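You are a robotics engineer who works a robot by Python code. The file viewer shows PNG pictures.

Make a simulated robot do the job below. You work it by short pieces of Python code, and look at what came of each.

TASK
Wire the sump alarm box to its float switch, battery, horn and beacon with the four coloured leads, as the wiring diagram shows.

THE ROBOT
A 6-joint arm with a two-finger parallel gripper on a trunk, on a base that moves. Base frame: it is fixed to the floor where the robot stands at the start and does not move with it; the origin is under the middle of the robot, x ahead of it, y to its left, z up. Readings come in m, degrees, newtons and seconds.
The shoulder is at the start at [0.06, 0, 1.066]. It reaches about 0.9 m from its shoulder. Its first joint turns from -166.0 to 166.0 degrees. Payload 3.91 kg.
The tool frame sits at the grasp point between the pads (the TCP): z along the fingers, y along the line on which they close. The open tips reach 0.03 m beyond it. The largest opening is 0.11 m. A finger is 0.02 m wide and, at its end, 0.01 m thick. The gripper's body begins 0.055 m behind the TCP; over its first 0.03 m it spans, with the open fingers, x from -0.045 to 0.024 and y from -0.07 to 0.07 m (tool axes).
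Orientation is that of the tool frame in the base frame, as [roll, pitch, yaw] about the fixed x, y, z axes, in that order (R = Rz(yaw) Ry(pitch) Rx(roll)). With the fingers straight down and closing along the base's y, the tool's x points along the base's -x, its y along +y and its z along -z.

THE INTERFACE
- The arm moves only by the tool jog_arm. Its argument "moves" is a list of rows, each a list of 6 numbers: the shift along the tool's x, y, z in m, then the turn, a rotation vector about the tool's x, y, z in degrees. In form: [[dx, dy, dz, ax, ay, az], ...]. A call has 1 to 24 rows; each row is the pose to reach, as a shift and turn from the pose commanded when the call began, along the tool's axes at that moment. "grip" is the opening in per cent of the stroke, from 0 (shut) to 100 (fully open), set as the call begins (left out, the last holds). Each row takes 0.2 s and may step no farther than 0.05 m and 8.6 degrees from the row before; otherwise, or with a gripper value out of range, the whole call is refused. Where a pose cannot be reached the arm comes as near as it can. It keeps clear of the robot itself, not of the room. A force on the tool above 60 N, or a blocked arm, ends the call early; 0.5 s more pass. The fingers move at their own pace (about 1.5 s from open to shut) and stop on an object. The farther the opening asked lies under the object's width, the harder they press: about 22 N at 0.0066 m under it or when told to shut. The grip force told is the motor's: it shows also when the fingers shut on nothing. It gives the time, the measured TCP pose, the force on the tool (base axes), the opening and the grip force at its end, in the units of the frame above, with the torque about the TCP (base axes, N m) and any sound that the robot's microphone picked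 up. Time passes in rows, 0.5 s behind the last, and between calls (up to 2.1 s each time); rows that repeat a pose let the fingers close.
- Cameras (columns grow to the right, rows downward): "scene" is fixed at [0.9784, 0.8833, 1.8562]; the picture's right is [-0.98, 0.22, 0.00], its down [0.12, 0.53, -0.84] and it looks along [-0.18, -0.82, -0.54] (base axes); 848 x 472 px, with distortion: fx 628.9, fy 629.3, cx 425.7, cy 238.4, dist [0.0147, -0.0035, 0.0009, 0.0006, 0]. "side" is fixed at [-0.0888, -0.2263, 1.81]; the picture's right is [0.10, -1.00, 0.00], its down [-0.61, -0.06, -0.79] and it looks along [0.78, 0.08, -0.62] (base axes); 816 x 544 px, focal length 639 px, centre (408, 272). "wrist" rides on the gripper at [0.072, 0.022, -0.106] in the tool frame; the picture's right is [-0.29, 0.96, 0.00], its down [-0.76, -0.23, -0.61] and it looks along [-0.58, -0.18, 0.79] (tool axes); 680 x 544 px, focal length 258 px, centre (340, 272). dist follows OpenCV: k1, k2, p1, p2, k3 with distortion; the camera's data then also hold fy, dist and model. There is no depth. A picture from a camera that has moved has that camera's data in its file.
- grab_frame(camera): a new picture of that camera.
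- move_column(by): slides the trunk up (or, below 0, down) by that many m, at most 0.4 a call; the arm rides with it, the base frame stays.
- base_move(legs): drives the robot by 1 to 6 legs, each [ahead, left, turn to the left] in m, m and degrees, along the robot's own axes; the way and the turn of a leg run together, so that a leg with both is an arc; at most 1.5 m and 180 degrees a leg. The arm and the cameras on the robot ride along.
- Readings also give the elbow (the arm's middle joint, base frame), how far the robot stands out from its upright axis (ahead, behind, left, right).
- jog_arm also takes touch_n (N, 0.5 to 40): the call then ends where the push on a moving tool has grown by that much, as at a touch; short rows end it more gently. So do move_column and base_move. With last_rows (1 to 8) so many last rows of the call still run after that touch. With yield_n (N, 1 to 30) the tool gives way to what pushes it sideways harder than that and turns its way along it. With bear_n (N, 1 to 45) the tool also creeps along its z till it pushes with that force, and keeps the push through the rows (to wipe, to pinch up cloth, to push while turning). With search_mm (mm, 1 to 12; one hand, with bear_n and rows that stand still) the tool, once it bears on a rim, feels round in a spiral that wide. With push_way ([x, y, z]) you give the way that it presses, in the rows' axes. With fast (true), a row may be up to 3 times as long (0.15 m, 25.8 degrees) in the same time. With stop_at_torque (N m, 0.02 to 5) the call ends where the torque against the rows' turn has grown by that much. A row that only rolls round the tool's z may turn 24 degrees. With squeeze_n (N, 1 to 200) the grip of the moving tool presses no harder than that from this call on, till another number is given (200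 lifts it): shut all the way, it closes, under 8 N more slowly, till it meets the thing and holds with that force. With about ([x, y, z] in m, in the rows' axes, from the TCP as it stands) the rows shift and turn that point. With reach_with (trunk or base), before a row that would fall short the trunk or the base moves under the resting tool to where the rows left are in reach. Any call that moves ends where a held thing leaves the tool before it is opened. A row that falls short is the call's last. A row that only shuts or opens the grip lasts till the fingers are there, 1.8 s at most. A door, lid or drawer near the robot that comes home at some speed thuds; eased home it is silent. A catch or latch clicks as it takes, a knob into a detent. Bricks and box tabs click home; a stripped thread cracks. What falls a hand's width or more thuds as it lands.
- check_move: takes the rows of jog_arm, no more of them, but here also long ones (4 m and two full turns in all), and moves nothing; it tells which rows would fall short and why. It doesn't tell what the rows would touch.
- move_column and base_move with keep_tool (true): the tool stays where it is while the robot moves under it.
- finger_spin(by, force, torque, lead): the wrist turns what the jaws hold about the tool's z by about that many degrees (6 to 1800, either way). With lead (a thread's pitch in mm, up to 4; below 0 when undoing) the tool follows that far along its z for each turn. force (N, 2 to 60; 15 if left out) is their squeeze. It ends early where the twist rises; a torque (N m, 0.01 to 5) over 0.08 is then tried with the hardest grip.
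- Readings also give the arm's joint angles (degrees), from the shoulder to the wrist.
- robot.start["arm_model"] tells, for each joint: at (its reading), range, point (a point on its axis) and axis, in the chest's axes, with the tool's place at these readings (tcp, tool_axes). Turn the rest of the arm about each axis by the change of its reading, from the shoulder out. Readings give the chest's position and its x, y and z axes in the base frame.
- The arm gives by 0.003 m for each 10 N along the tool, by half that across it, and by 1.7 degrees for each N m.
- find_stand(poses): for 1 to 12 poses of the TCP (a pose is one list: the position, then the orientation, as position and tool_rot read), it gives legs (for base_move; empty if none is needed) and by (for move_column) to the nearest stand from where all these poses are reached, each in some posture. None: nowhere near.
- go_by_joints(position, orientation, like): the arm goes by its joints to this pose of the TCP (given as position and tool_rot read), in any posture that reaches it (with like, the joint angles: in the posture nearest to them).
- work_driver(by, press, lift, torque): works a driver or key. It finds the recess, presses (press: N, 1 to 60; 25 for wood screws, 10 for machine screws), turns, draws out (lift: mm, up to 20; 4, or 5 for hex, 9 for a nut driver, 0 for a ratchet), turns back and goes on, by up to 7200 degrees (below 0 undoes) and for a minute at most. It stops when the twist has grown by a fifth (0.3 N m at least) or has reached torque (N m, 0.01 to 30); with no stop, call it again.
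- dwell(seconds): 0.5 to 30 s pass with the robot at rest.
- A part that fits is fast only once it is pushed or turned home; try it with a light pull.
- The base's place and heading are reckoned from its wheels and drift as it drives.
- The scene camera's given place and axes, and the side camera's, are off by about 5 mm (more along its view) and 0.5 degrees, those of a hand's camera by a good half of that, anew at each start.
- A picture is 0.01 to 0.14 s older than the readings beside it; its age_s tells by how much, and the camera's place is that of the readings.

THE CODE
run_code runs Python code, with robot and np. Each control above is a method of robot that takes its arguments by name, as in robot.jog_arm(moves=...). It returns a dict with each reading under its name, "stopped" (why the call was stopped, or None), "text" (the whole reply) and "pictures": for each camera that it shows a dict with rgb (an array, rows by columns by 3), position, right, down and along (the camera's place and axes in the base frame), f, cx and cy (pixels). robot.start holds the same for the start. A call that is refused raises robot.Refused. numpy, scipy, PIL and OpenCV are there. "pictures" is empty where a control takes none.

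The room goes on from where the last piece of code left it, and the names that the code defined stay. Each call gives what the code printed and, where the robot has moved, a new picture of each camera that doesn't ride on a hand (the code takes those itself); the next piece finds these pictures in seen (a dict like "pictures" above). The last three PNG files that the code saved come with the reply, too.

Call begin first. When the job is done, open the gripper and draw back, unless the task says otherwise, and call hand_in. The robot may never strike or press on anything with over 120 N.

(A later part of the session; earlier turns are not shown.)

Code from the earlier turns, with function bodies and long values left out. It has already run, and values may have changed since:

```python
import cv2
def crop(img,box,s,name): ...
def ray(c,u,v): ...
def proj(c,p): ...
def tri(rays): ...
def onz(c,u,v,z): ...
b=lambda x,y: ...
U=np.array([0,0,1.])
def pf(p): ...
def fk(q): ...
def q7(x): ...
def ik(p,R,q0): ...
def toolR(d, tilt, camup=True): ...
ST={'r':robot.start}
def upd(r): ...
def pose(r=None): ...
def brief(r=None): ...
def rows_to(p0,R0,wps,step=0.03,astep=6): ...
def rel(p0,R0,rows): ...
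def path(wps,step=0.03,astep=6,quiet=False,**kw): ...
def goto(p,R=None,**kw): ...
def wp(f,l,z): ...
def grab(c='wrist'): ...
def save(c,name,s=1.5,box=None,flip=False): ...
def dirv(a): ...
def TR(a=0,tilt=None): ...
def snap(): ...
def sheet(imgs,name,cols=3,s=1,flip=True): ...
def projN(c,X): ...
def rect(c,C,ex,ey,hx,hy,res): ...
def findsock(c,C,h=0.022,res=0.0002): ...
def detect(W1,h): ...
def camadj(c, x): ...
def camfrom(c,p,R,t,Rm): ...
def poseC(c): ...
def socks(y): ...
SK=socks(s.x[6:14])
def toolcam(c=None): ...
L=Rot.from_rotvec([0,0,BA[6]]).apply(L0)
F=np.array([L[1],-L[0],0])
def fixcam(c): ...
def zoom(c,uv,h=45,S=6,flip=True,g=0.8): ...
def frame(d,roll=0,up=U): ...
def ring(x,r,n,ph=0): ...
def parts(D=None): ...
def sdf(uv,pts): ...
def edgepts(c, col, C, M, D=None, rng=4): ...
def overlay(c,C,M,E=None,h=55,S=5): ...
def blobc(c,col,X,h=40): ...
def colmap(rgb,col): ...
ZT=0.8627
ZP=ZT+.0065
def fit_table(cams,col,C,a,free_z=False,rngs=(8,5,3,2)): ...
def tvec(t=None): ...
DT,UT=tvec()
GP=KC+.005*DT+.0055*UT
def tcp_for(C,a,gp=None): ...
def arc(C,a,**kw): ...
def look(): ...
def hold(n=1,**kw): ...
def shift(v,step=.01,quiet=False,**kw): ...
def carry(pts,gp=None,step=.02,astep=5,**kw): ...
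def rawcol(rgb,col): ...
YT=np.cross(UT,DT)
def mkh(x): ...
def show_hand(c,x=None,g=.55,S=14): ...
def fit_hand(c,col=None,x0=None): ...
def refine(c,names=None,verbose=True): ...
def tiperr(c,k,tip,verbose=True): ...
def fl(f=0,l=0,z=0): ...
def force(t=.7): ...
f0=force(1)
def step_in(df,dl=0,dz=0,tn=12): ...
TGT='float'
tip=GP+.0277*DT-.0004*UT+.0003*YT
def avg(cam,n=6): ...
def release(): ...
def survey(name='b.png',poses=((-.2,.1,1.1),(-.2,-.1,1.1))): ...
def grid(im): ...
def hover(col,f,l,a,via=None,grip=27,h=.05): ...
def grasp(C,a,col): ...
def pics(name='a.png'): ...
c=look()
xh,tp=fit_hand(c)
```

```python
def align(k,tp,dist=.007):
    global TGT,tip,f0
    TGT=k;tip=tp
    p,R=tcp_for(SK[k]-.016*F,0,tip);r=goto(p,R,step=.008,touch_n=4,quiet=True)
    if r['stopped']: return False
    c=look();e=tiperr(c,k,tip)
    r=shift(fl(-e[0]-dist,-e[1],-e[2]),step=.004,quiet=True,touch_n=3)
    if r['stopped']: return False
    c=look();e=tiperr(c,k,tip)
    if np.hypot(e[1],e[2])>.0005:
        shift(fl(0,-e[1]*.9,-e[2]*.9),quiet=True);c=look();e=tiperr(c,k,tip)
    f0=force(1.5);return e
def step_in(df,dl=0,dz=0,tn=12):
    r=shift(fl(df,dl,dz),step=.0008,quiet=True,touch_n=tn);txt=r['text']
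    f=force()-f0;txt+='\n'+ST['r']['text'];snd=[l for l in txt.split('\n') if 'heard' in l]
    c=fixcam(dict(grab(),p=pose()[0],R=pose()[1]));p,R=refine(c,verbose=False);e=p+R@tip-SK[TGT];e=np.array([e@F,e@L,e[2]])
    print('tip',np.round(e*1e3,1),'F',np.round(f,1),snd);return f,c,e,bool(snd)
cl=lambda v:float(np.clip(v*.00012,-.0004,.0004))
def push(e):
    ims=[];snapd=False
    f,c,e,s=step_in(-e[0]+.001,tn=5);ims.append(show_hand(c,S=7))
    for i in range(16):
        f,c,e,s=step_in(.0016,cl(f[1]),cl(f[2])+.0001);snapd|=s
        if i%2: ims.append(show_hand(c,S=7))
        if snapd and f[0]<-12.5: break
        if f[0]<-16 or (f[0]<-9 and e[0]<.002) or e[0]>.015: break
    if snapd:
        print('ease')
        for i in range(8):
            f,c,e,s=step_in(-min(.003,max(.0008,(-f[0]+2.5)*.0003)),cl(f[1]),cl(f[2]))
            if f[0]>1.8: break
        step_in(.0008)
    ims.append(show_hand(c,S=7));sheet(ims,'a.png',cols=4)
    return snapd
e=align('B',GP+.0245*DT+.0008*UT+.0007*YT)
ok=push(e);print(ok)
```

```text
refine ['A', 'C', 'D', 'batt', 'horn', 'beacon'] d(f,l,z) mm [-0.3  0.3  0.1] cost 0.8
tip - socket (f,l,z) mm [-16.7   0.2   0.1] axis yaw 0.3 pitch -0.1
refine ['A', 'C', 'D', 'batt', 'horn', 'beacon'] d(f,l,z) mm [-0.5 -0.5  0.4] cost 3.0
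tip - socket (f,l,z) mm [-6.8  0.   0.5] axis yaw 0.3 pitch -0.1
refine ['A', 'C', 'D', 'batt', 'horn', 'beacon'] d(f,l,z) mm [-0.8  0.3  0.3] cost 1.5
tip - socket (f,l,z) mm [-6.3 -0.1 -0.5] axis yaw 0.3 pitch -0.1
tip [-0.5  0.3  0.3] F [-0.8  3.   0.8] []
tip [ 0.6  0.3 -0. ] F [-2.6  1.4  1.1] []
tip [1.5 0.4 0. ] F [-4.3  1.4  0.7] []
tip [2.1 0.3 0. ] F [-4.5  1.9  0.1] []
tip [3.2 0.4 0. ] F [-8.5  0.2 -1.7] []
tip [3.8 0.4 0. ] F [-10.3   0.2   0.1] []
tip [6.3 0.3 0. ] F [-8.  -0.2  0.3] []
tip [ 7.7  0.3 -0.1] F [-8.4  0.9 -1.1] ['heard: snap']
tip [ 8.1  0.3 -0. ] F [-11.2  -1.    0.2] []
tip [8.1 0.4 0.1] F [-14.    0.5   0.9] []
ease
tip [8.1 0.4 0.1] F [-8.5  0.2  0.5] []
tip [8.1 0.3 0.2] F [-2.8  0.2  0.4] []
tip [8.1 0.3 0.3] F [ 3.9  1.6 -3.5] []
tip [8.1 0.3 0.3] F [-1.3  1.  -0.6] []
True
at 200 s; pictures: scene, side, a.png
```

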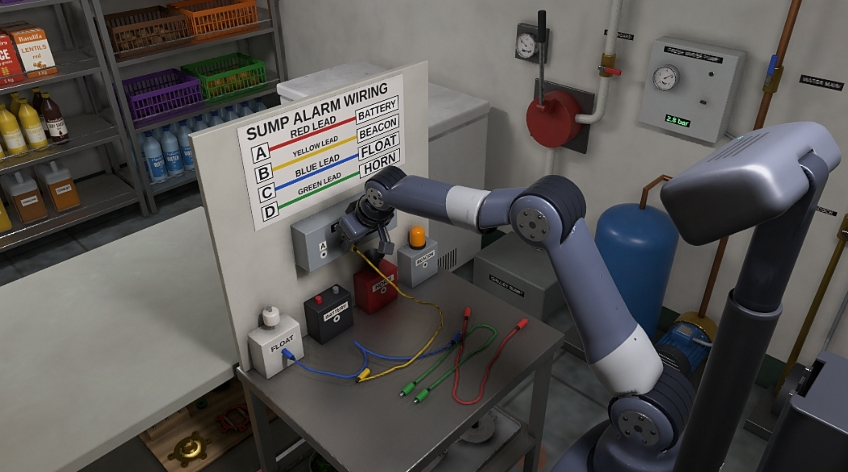

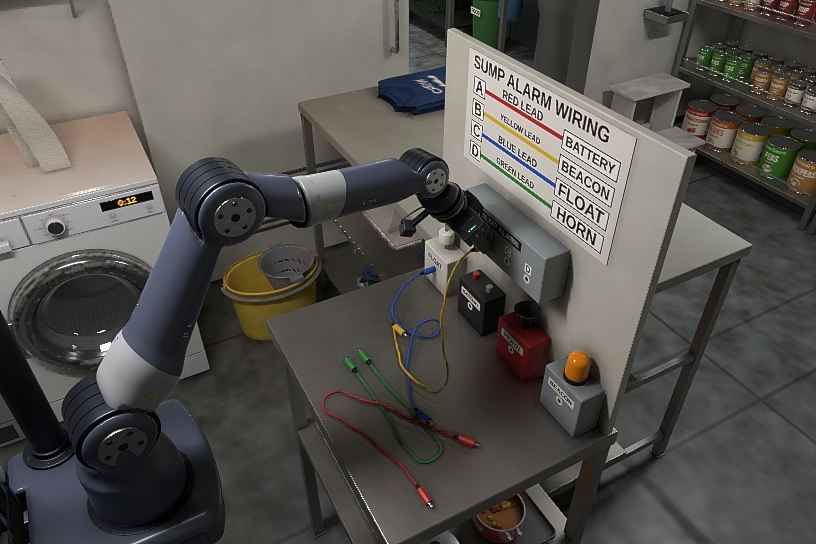

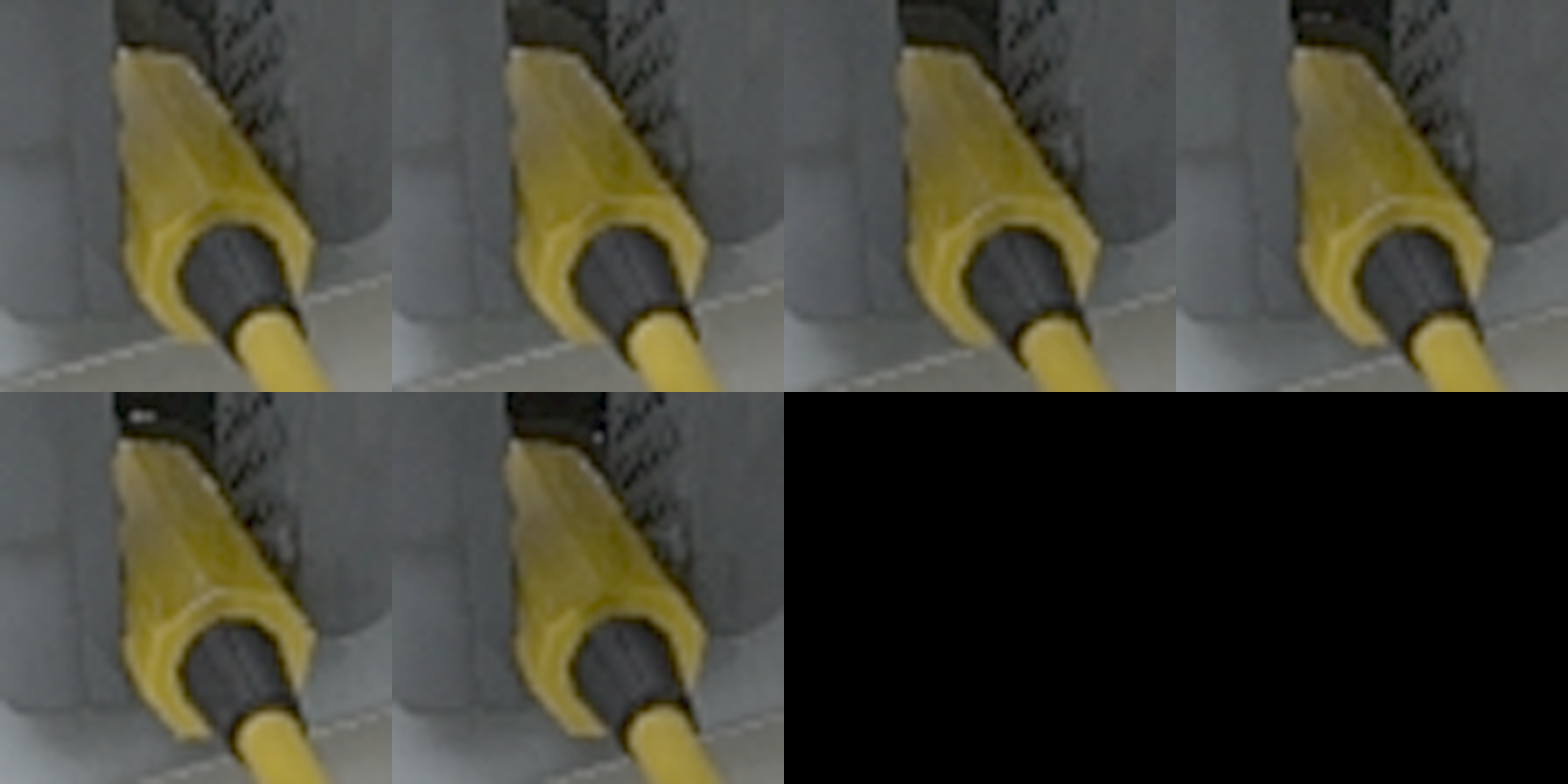

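```python
release()
c=look();save(c,'a.png',flip=True)
goto(wp(-.2,.1,1.2),TR(0,15),quiet=True)
cs=survey(poses=((-.22,.2,1.13),(-.27,.05,1.13)))
```

```text
t 204.3 stop None pf [-0.0689  0.0301  1.2023] rot [179.9, 34.9, 124.5] F(f,l,z) [ 0.3  0.9 -0.4] grip 0.0305 0.1 q [-7.3, 33.7, 0.0, 53.5, -5.0, 58.1, 8.8] []
at 210 s; pictures: scene, side, a.png, b.png
```

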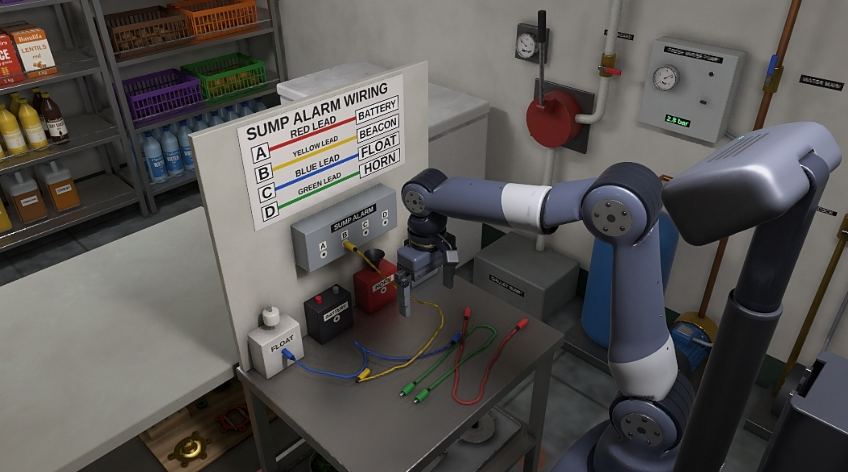

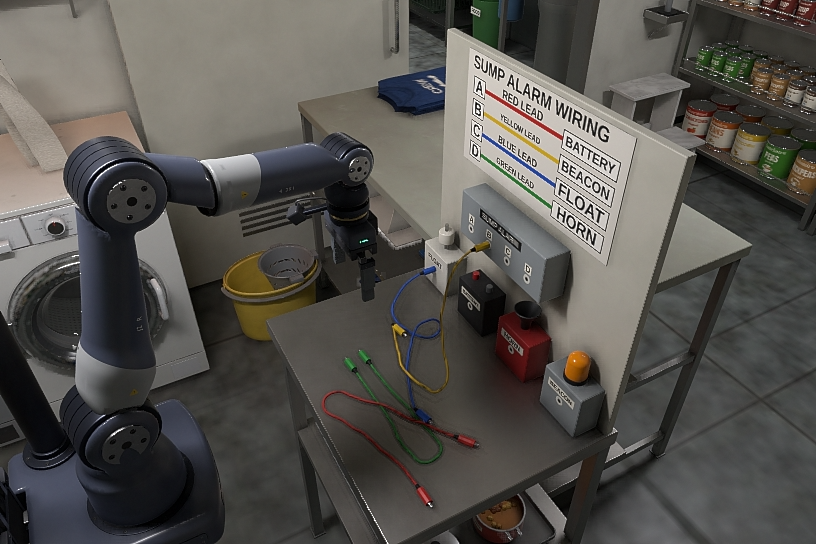

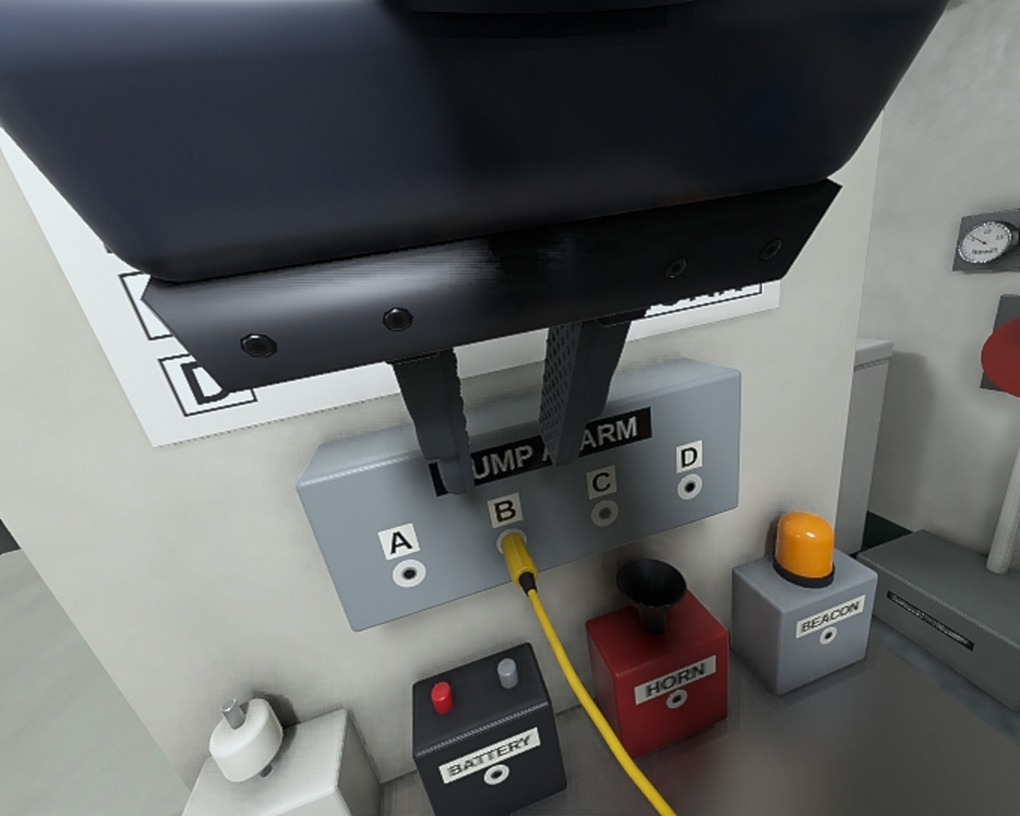

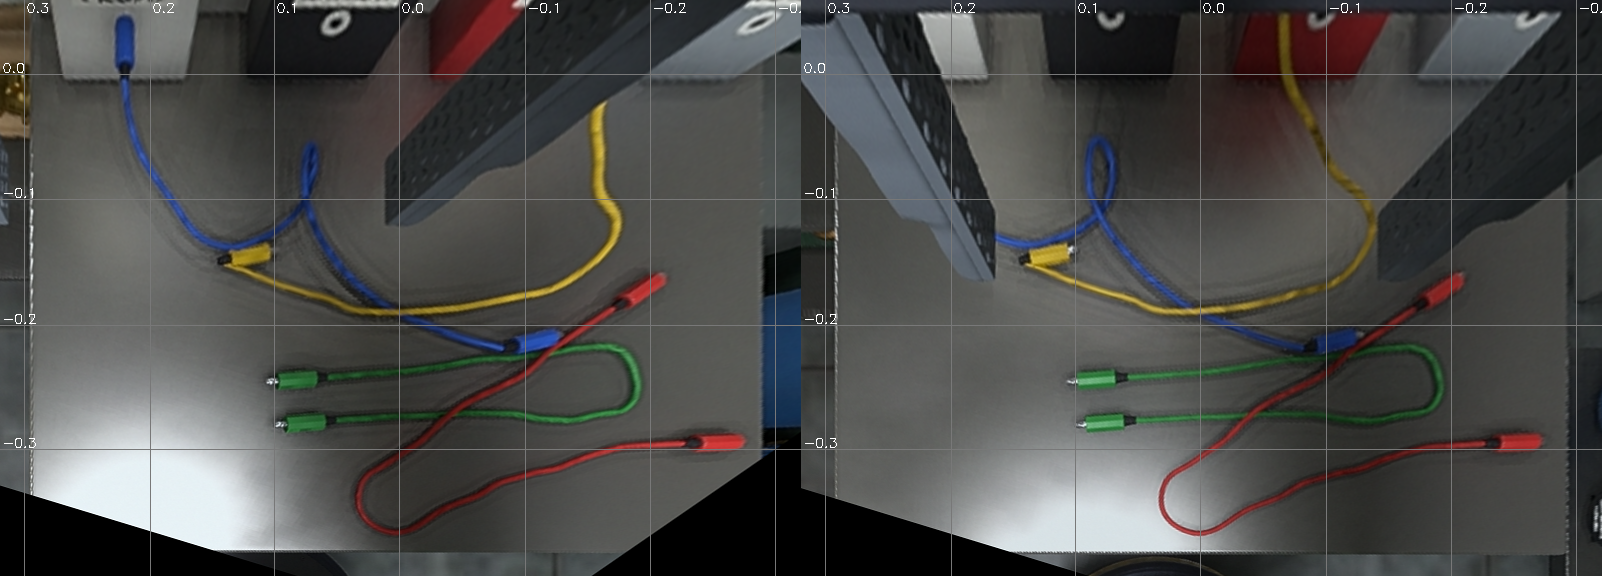

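```python
C=wp(-.147,.12,ZP);a=-78
goto(wp(-.2,.14,1.05),TR(a,0),quiet=True,grip=22)
goto(wp(-.147,.12,ZT+.027+.06),TR(a,0),step=.015,touch_n=5)
c1=look();Cb=onz(c1,*blobc(c1,'y',C,14),ZP)
C,a,ims=fit_table([c1],'y',Cb,a,rngs=(4,3,2))
im,X=rect(c1,C-.003*U,-L,-F,.05,.04,.00015)
save(im,'b.png',1);sheet(ims,'a.png',cols=1);save(c1,'c.png',flip=True)
```

```text
t 218.5 stop None pf [-0.1473  0.1213  0.9508] rot [-179.8, 0.2, 46.7] F(f,l,z) [ 0.4  0.2 -0.3] grip 0.0239 0.0 q [-15.8, 52.5, 0.0, 59.7, -0.2, 67.9, 93.7] []
y plug [-0.1458  0.1197  0.8692] ang -67.8 bias -0.67 rms 0.96 n 86
at 219 s; pictures: scene, side, b.png, a.png, c.png
```

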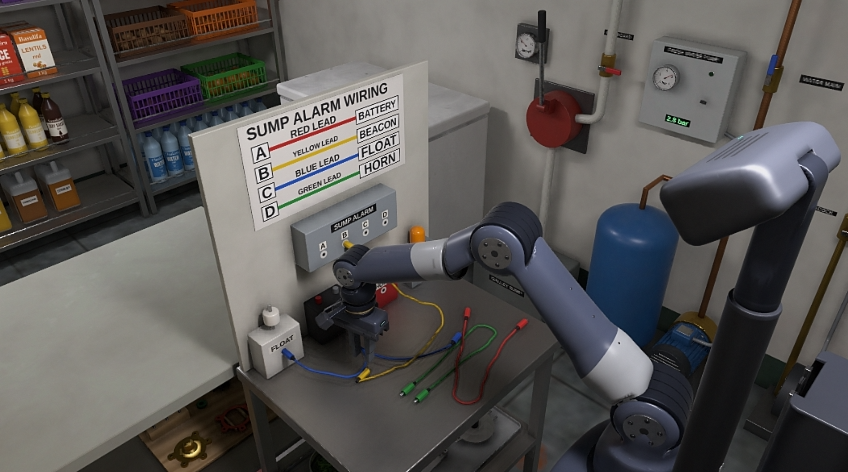

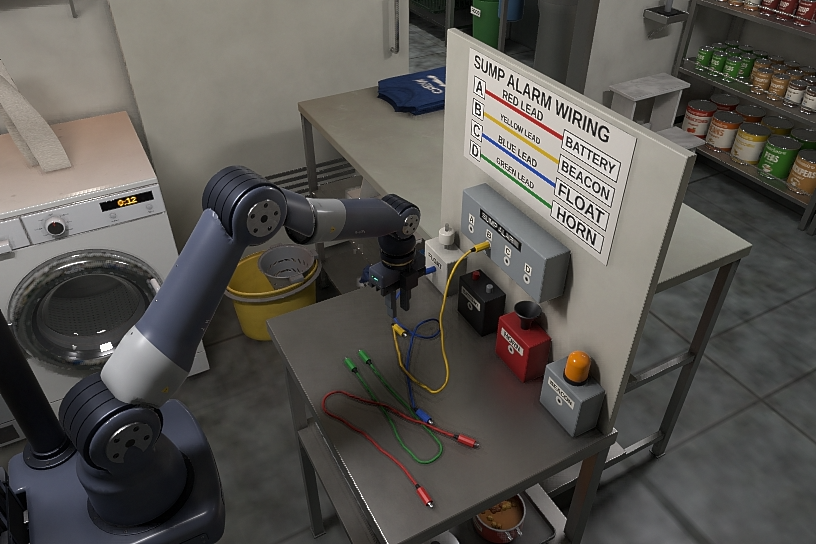

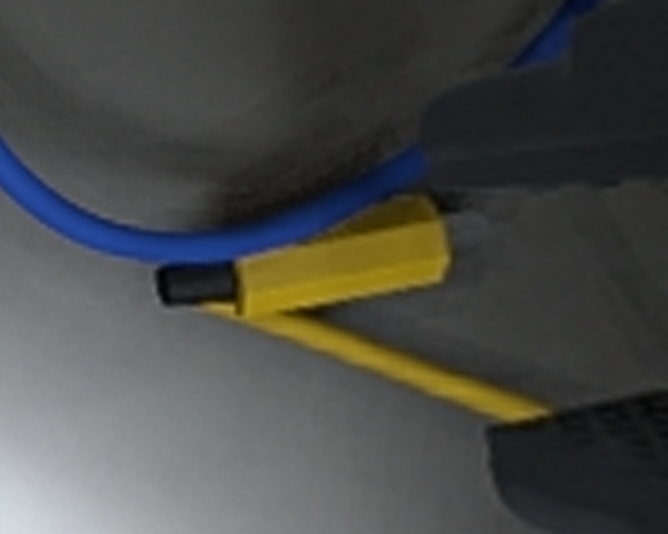

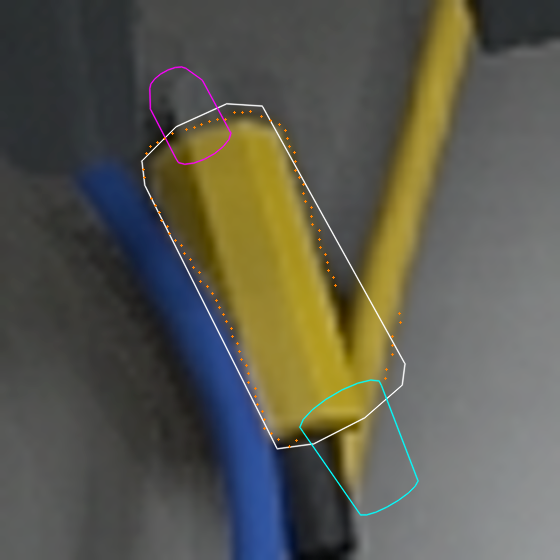

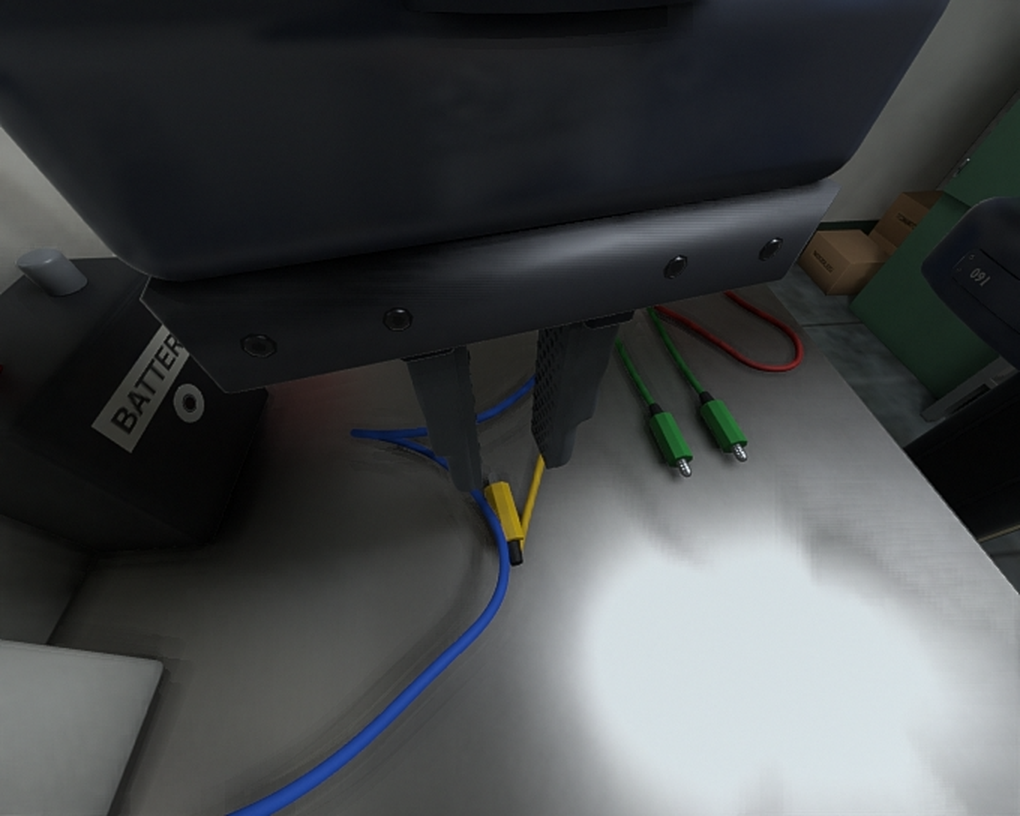

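```python
def cord_grip(f,l,a,op=17):
    R=TR(a,0)
    goto(wp(f,l,ZT+.027+.03),R,step=.015,grip=op,touch_n=4,quiet=True)
    goto(wp(f,l,ZT+.027+.004),R,step=.006,touch_n=3,quiet=True)
    goto(wp(f,l,ZT+.027-.003),R,step=.0007,touch_n=2.5)
    return look()
c=cord_grip(-.1706,.08,-110)
save(c,'a.png',4,(230,130,450,330),flip=True)
```

```text
t 225.4 stop stopped in row 9: the force on the tool changed by as much as was asked; the commanded pose now lies on the row's line, as far along as the tool got pf [-0.1686  0.0815  0.89  ] rot [179.8, 0.3, 14.5] F(f,l,z) [-0.7 -1.1  0.2] grip 0.0189 0.0 q [-12.5, 53.6, 0.0, 69.8, -0.3, 56.5, 122.8] []
at 226 s; pictures: scene, side, a.png
```

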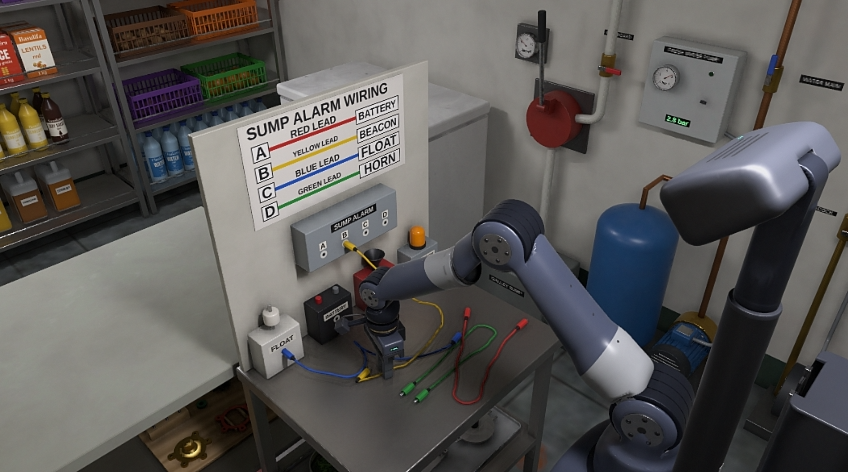

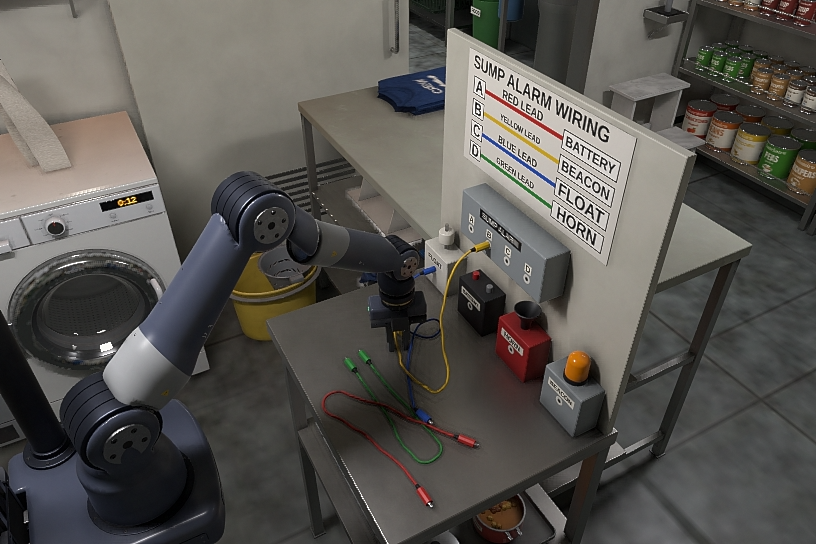

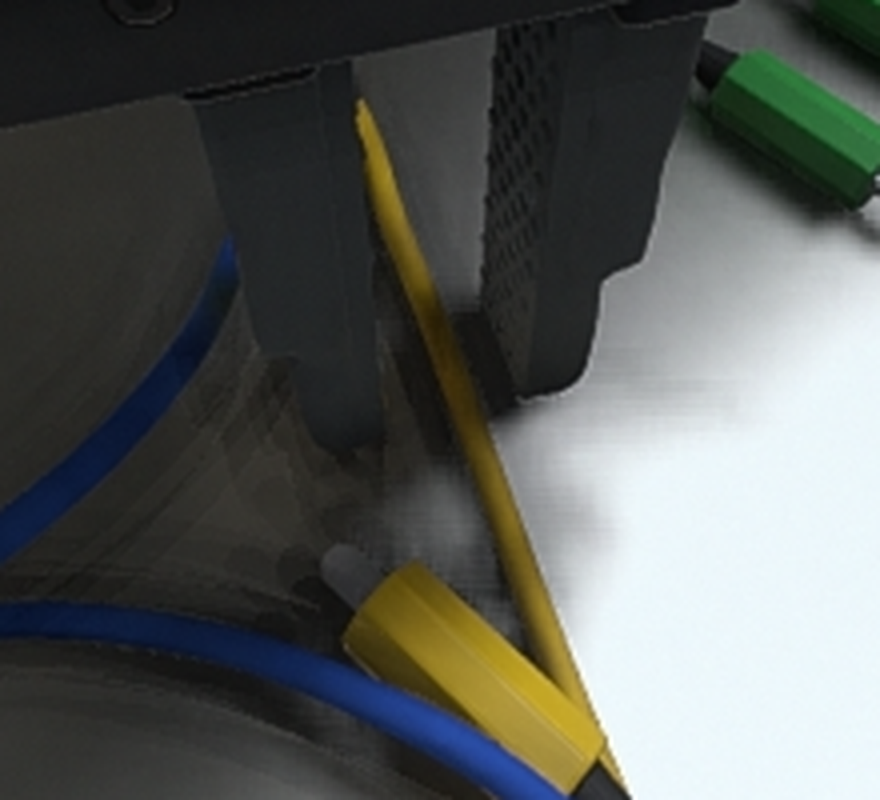

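```python
hold(1,grip=0,squeeze_n=10);hold(4);brief()
R=pose()[1]
path([(wp(-.19,.085,ZT+.027+.004),R),(wp(-.21,.11,ZT+.027+.03),R),(wp(-.225,.15,ZT+.027+.075),R)],step=.006)
c=look();save(c,'b.png',flip=True);pics()
```

```text
t 228.6 stop None pf [-0.1689  0.0812  0.8901] rot [179.7, -0.2, 14.8] F(f,l,z) [-0.1  0.6  0.5] grip 0.0041 10.9 q [-12.4, 53.4, 0.0, 70.2, 0.0, 55.9, 122.1] []
t 233.3 stop None pf [-0.2255  0.1497  0.9654] rot [179.6, -0.3, 14.8] F(f,l,z) [-0.5 -1.1 -0.6] grip 0.0041 11.2 q [-21.5, 42.2, 0.0, 76.0, -0.1, 61.3, 131.3] []
at 234 s; pictures: scene, side, b.png, a.png
```

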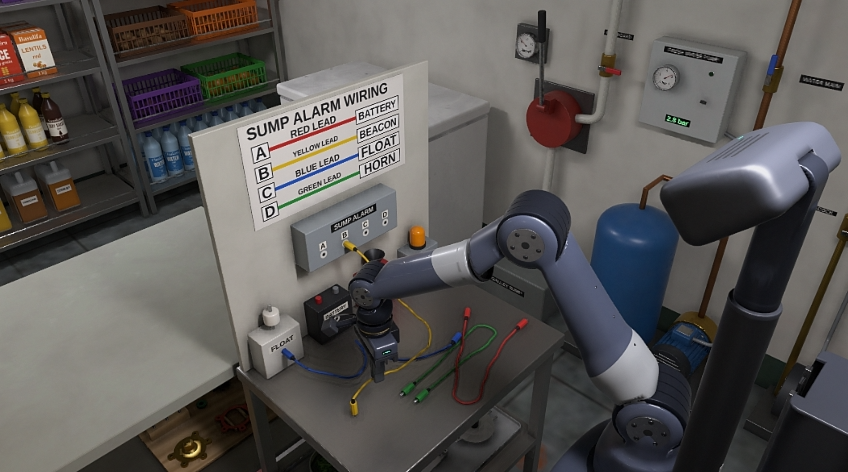

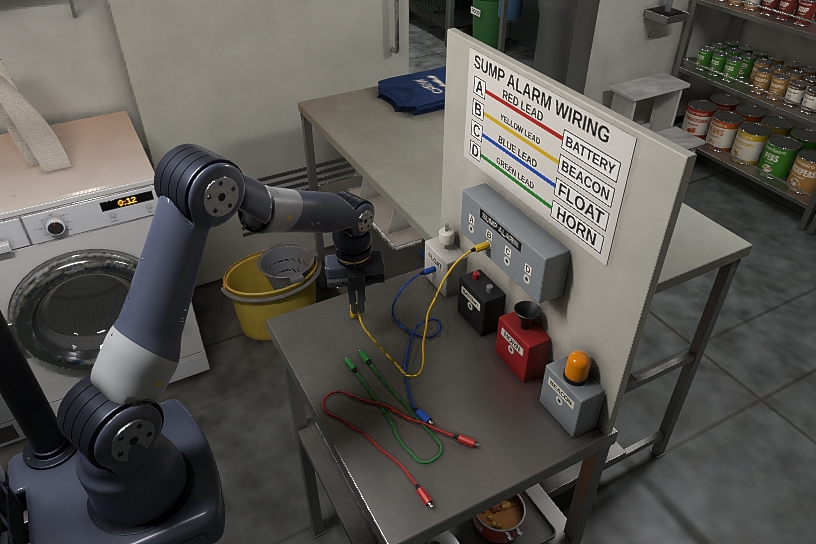

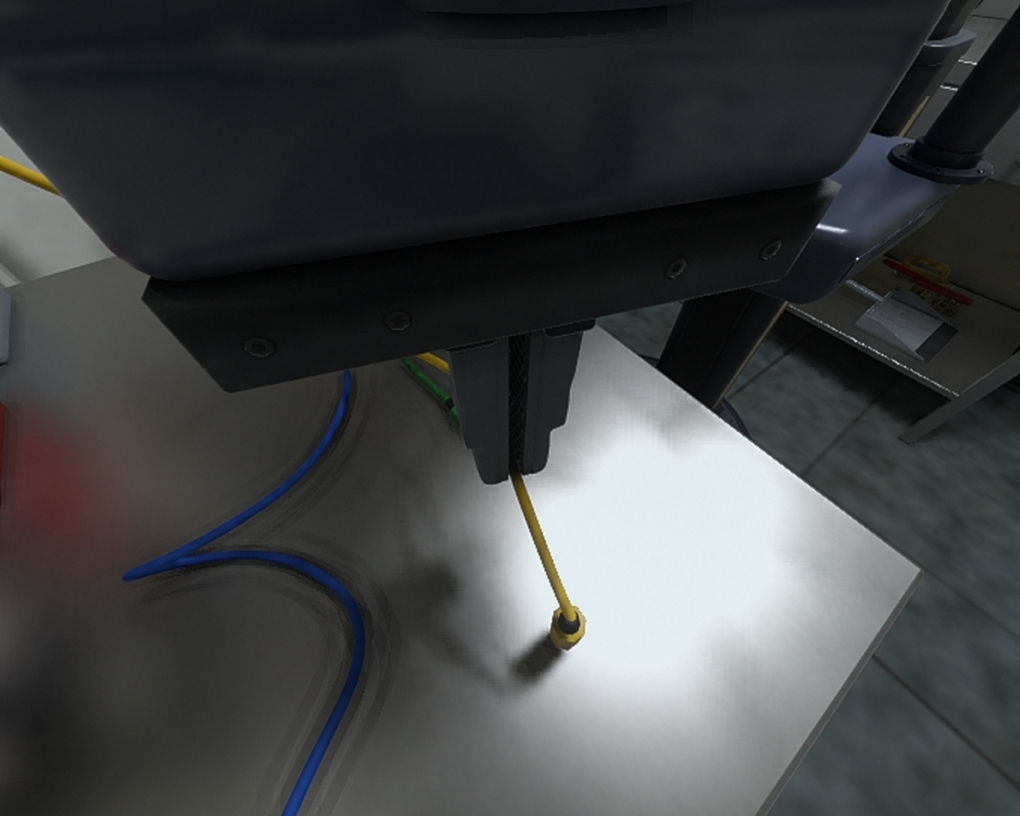

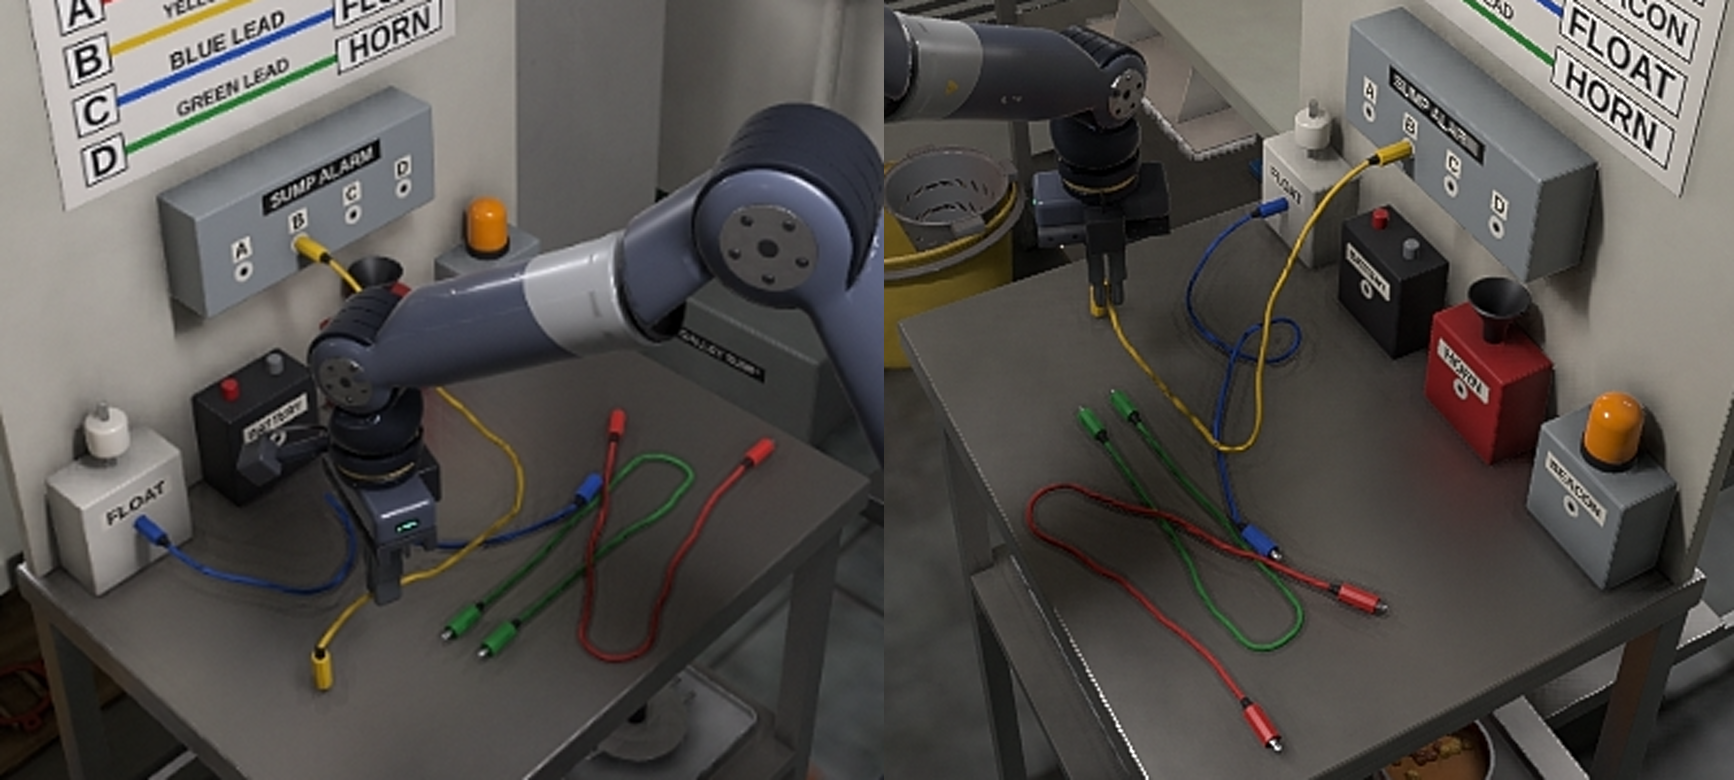

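```python
z0=ZT+.027
path([(wp(-.2,.185,z0+.075),R),(wp(-.2,.185,z0+.06),R),(wp(-.215,.16,z0+.04),R),(wp(-.228,.138,z0+.015),R),(wp(-.232,.13,z0+.002),R)],step=.005)
hold(1,grip=20,squeeze_n=200)
shift(.09*U,step=.015)
c=look();save(c,'b.png',flip=True)
im,X=rect(c,wp(-.21,.17,ZT+.005),-L,-F,.08,.08,.0002);save(im,'a.png',1)
```

```text
t 242.2 stop None pf [-0.2319  0.1311  0.8914] rot [179.7, -0.2, 14.8] F(f,l,z) [ 0.3  0.3 -0.3] grip 0.0041 11.1 q [-19.6, 47.8, 0.0, 81.3, 0.0, 50.4, 129.4] []
t 244.4 stop None pf [-0.2329  0.1303  0.9809] rot [179.5, -0.2, 14.7] F(f,l,z) [-0.2  0.6 -0.1] grip 0.022 0.0 q [-19.7, 39.1, 0.0, 78.0, -0.1, 62.4, 129.4] []
at 245 s; pictures: scene, side, b.png, a.png
```

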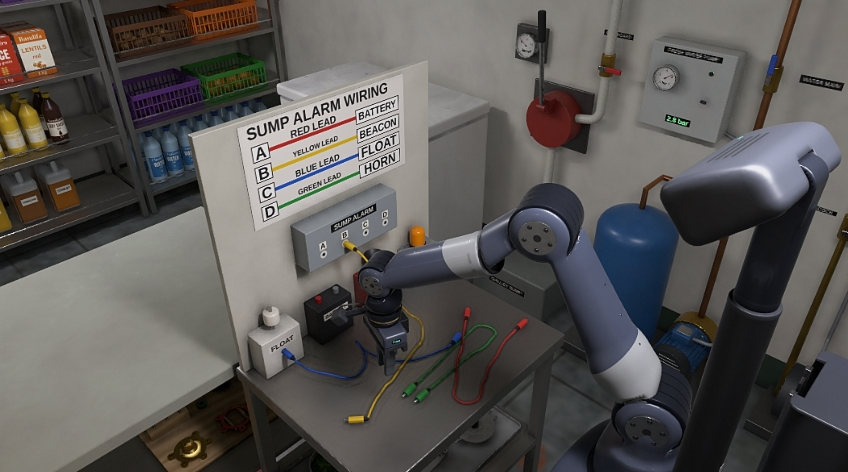

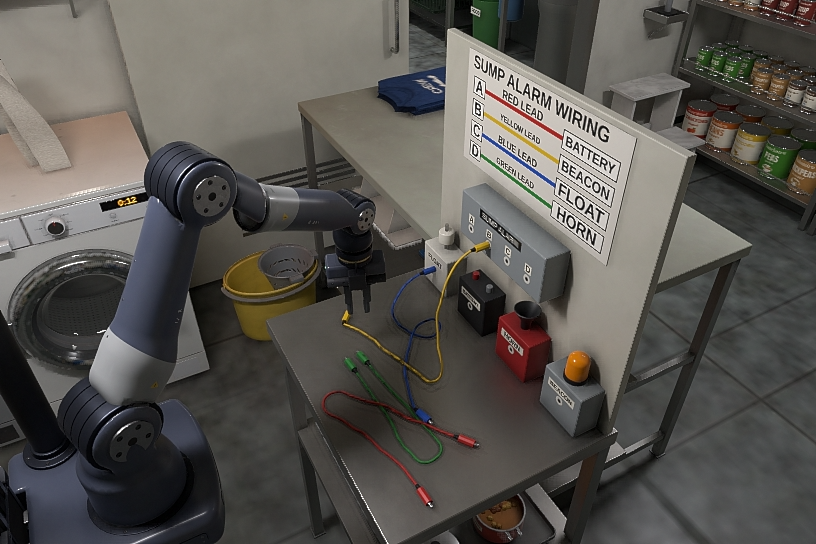

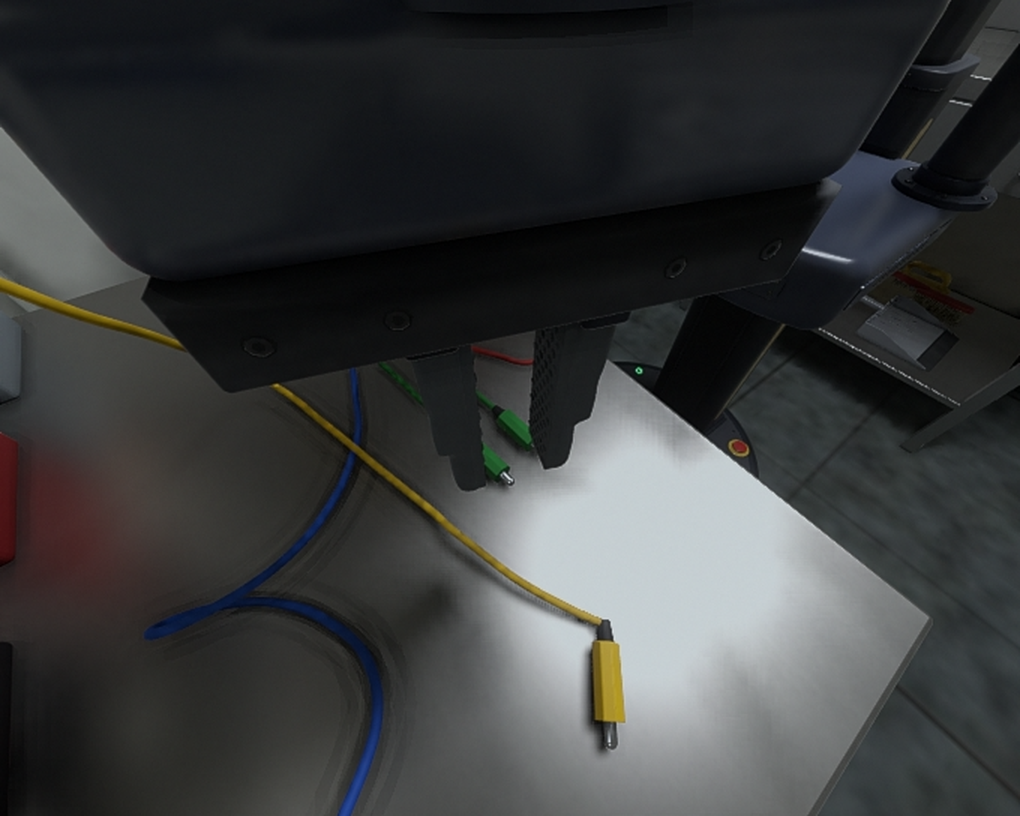

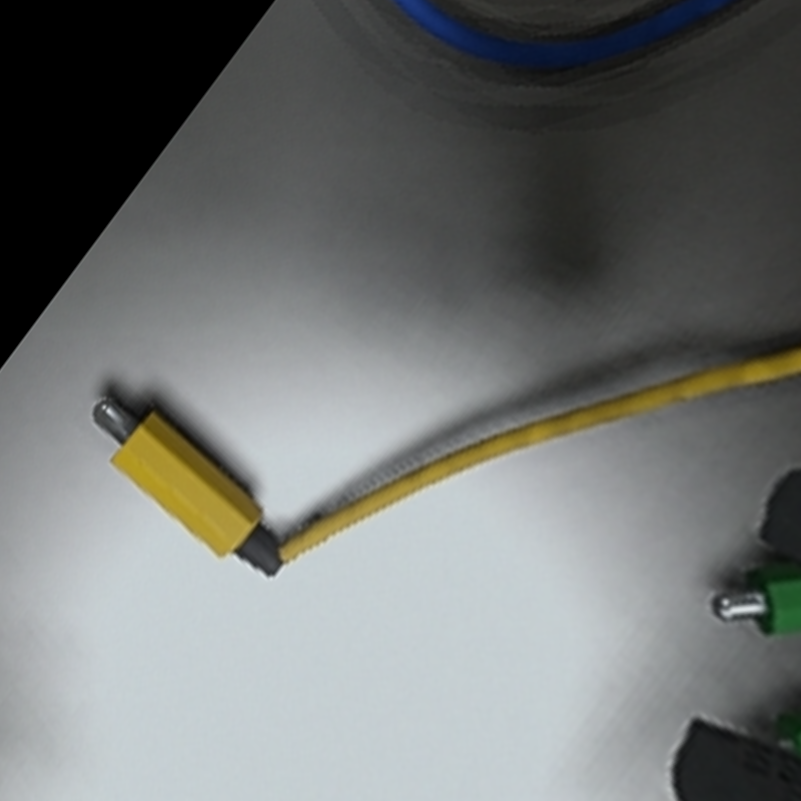

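```python
C,a,_=fit_table([c],'y',wp(-.2268,.2128,ZP),46,rngs=(5,3,2));Cs,as_=C,a
C,a=hover('y',*pf(C)[:2],a,via=[(-.26,.19,1.04,-60,10),(-.26,.2,1.04,0,25)])
```

```text
y plug [-0.2258  0.2128  0.8692] ang 48.6 bias -0.23 rms 0.40 n 121
t 253.8 stop None pf [-0.2357  0.204   0.9409] rot [-179.9, 35.2, 173.5] F(f,l,z) [-0.3 -0.1  0.6] grip 0.0297 0.1 q [-21.2, 37.7, 0.0, 98.3, 53.1, 19.4, -74.6] []
y plug [-0.2288  0.2151  0.8692] ang 50.4 bias 0.14 rms 0.86 n 98
at 254 s; pictures: scene, side, a.png, b.png
```

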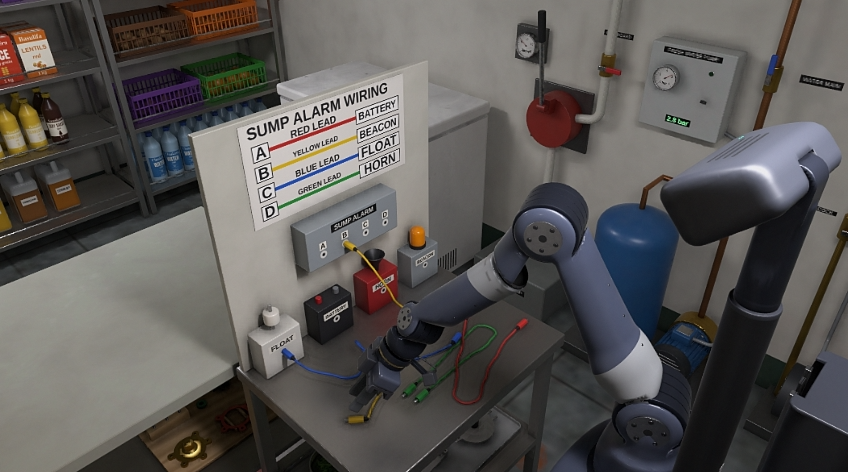

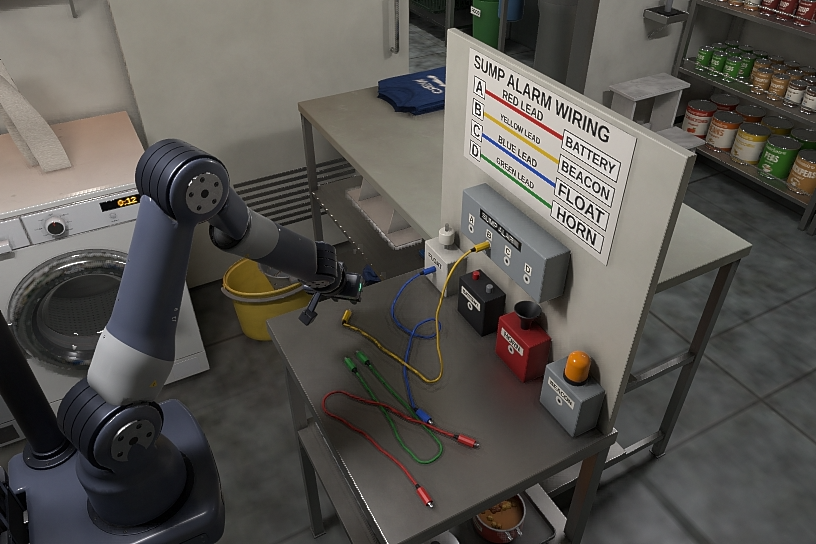

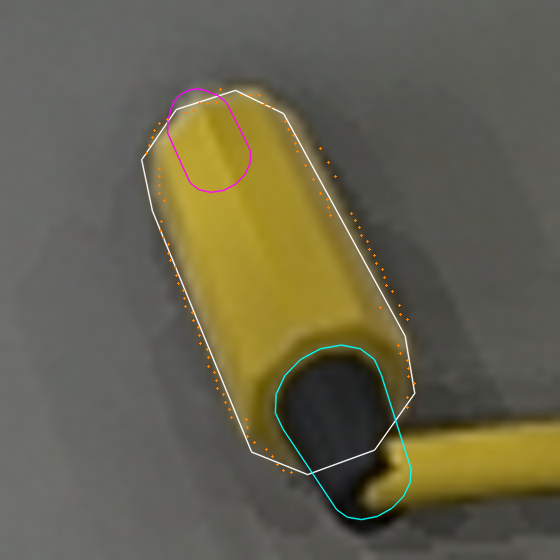

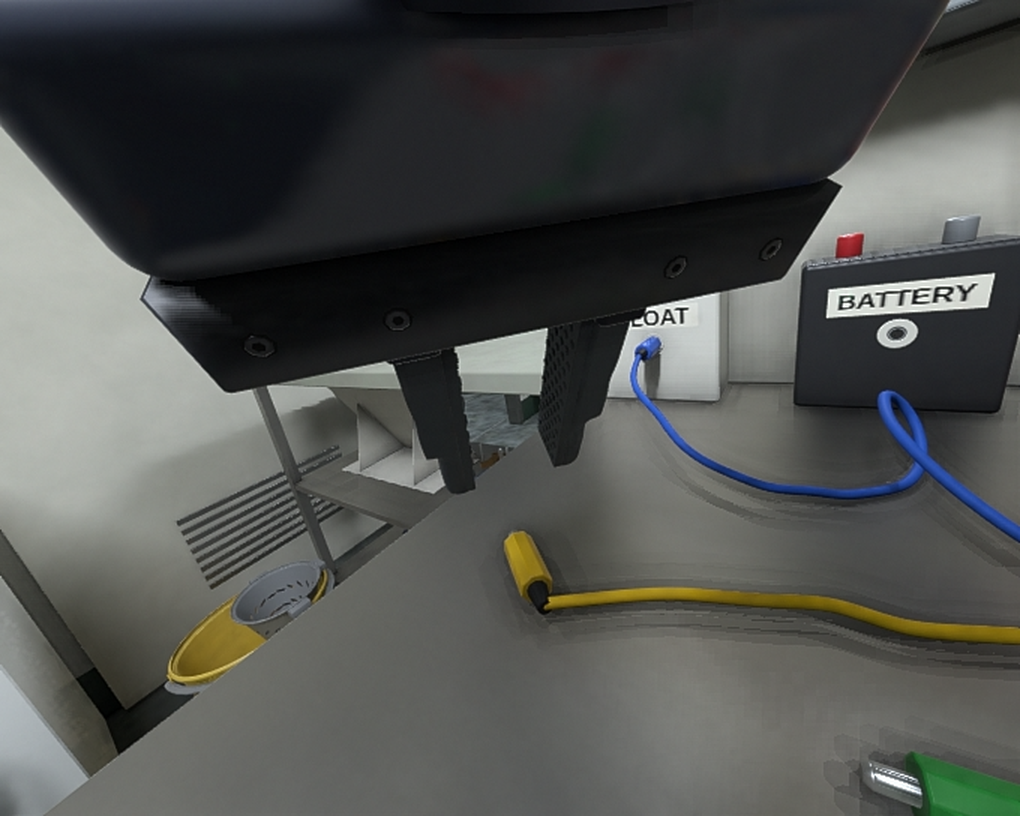

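```python
xh,tp=grasp(C,a-1,'y')
```

```text
t 260.0 stop stopped in row 9: the force on the tool changed by as much as was asked; the commanded pose now lies on the row's line, as far along as the tool got pf [-0.2383  0.2058  0.8897] rot [-179.9, 34.8, 174.1] F(f,l,z) [0.1 0.1 0.1] grip 0.0297 0.0 q [-21.6, 44.7, 0.0, 98.6, 72.3, 16.2, -94.9] []
t 261.9 stop None pf [-0.238   0.2066  0.8899] rot [179.6, 35.3, 173.9] F(f,l,z) [-0.  -0.2  2. ] grip 0.0129 22.3 q [-21.5, 44.7, 0.0, 98.7, 74.1, 16.5, -96.6] []
t 263.5 stop None pf [-0.2392  0.2073  0.9201] rot [179.8, 35.0, 173.7] F(f,l,z) [-0.1 -0.1 -0.2] grip 0.0129 22.2 q [-21.7, 40.5, 0.0, 98.7, 61.1, 18.0, -83.0] []
in hand -1.331: ax,up,y mm [ 1.  -0.1  0.3] pitch,yaw,roll [ 0.6  0.5 -0.3] tip [24.4  0.1  0.5]
in hand -1.331: ax,up,y mm [ 0.9 -0.1  0.4] pitch,yaw,roll [ 0.7  0.6 -0.2] tip [24.4  0.2  0.6]
at 264 s; pictures: scene, side, a.png
```

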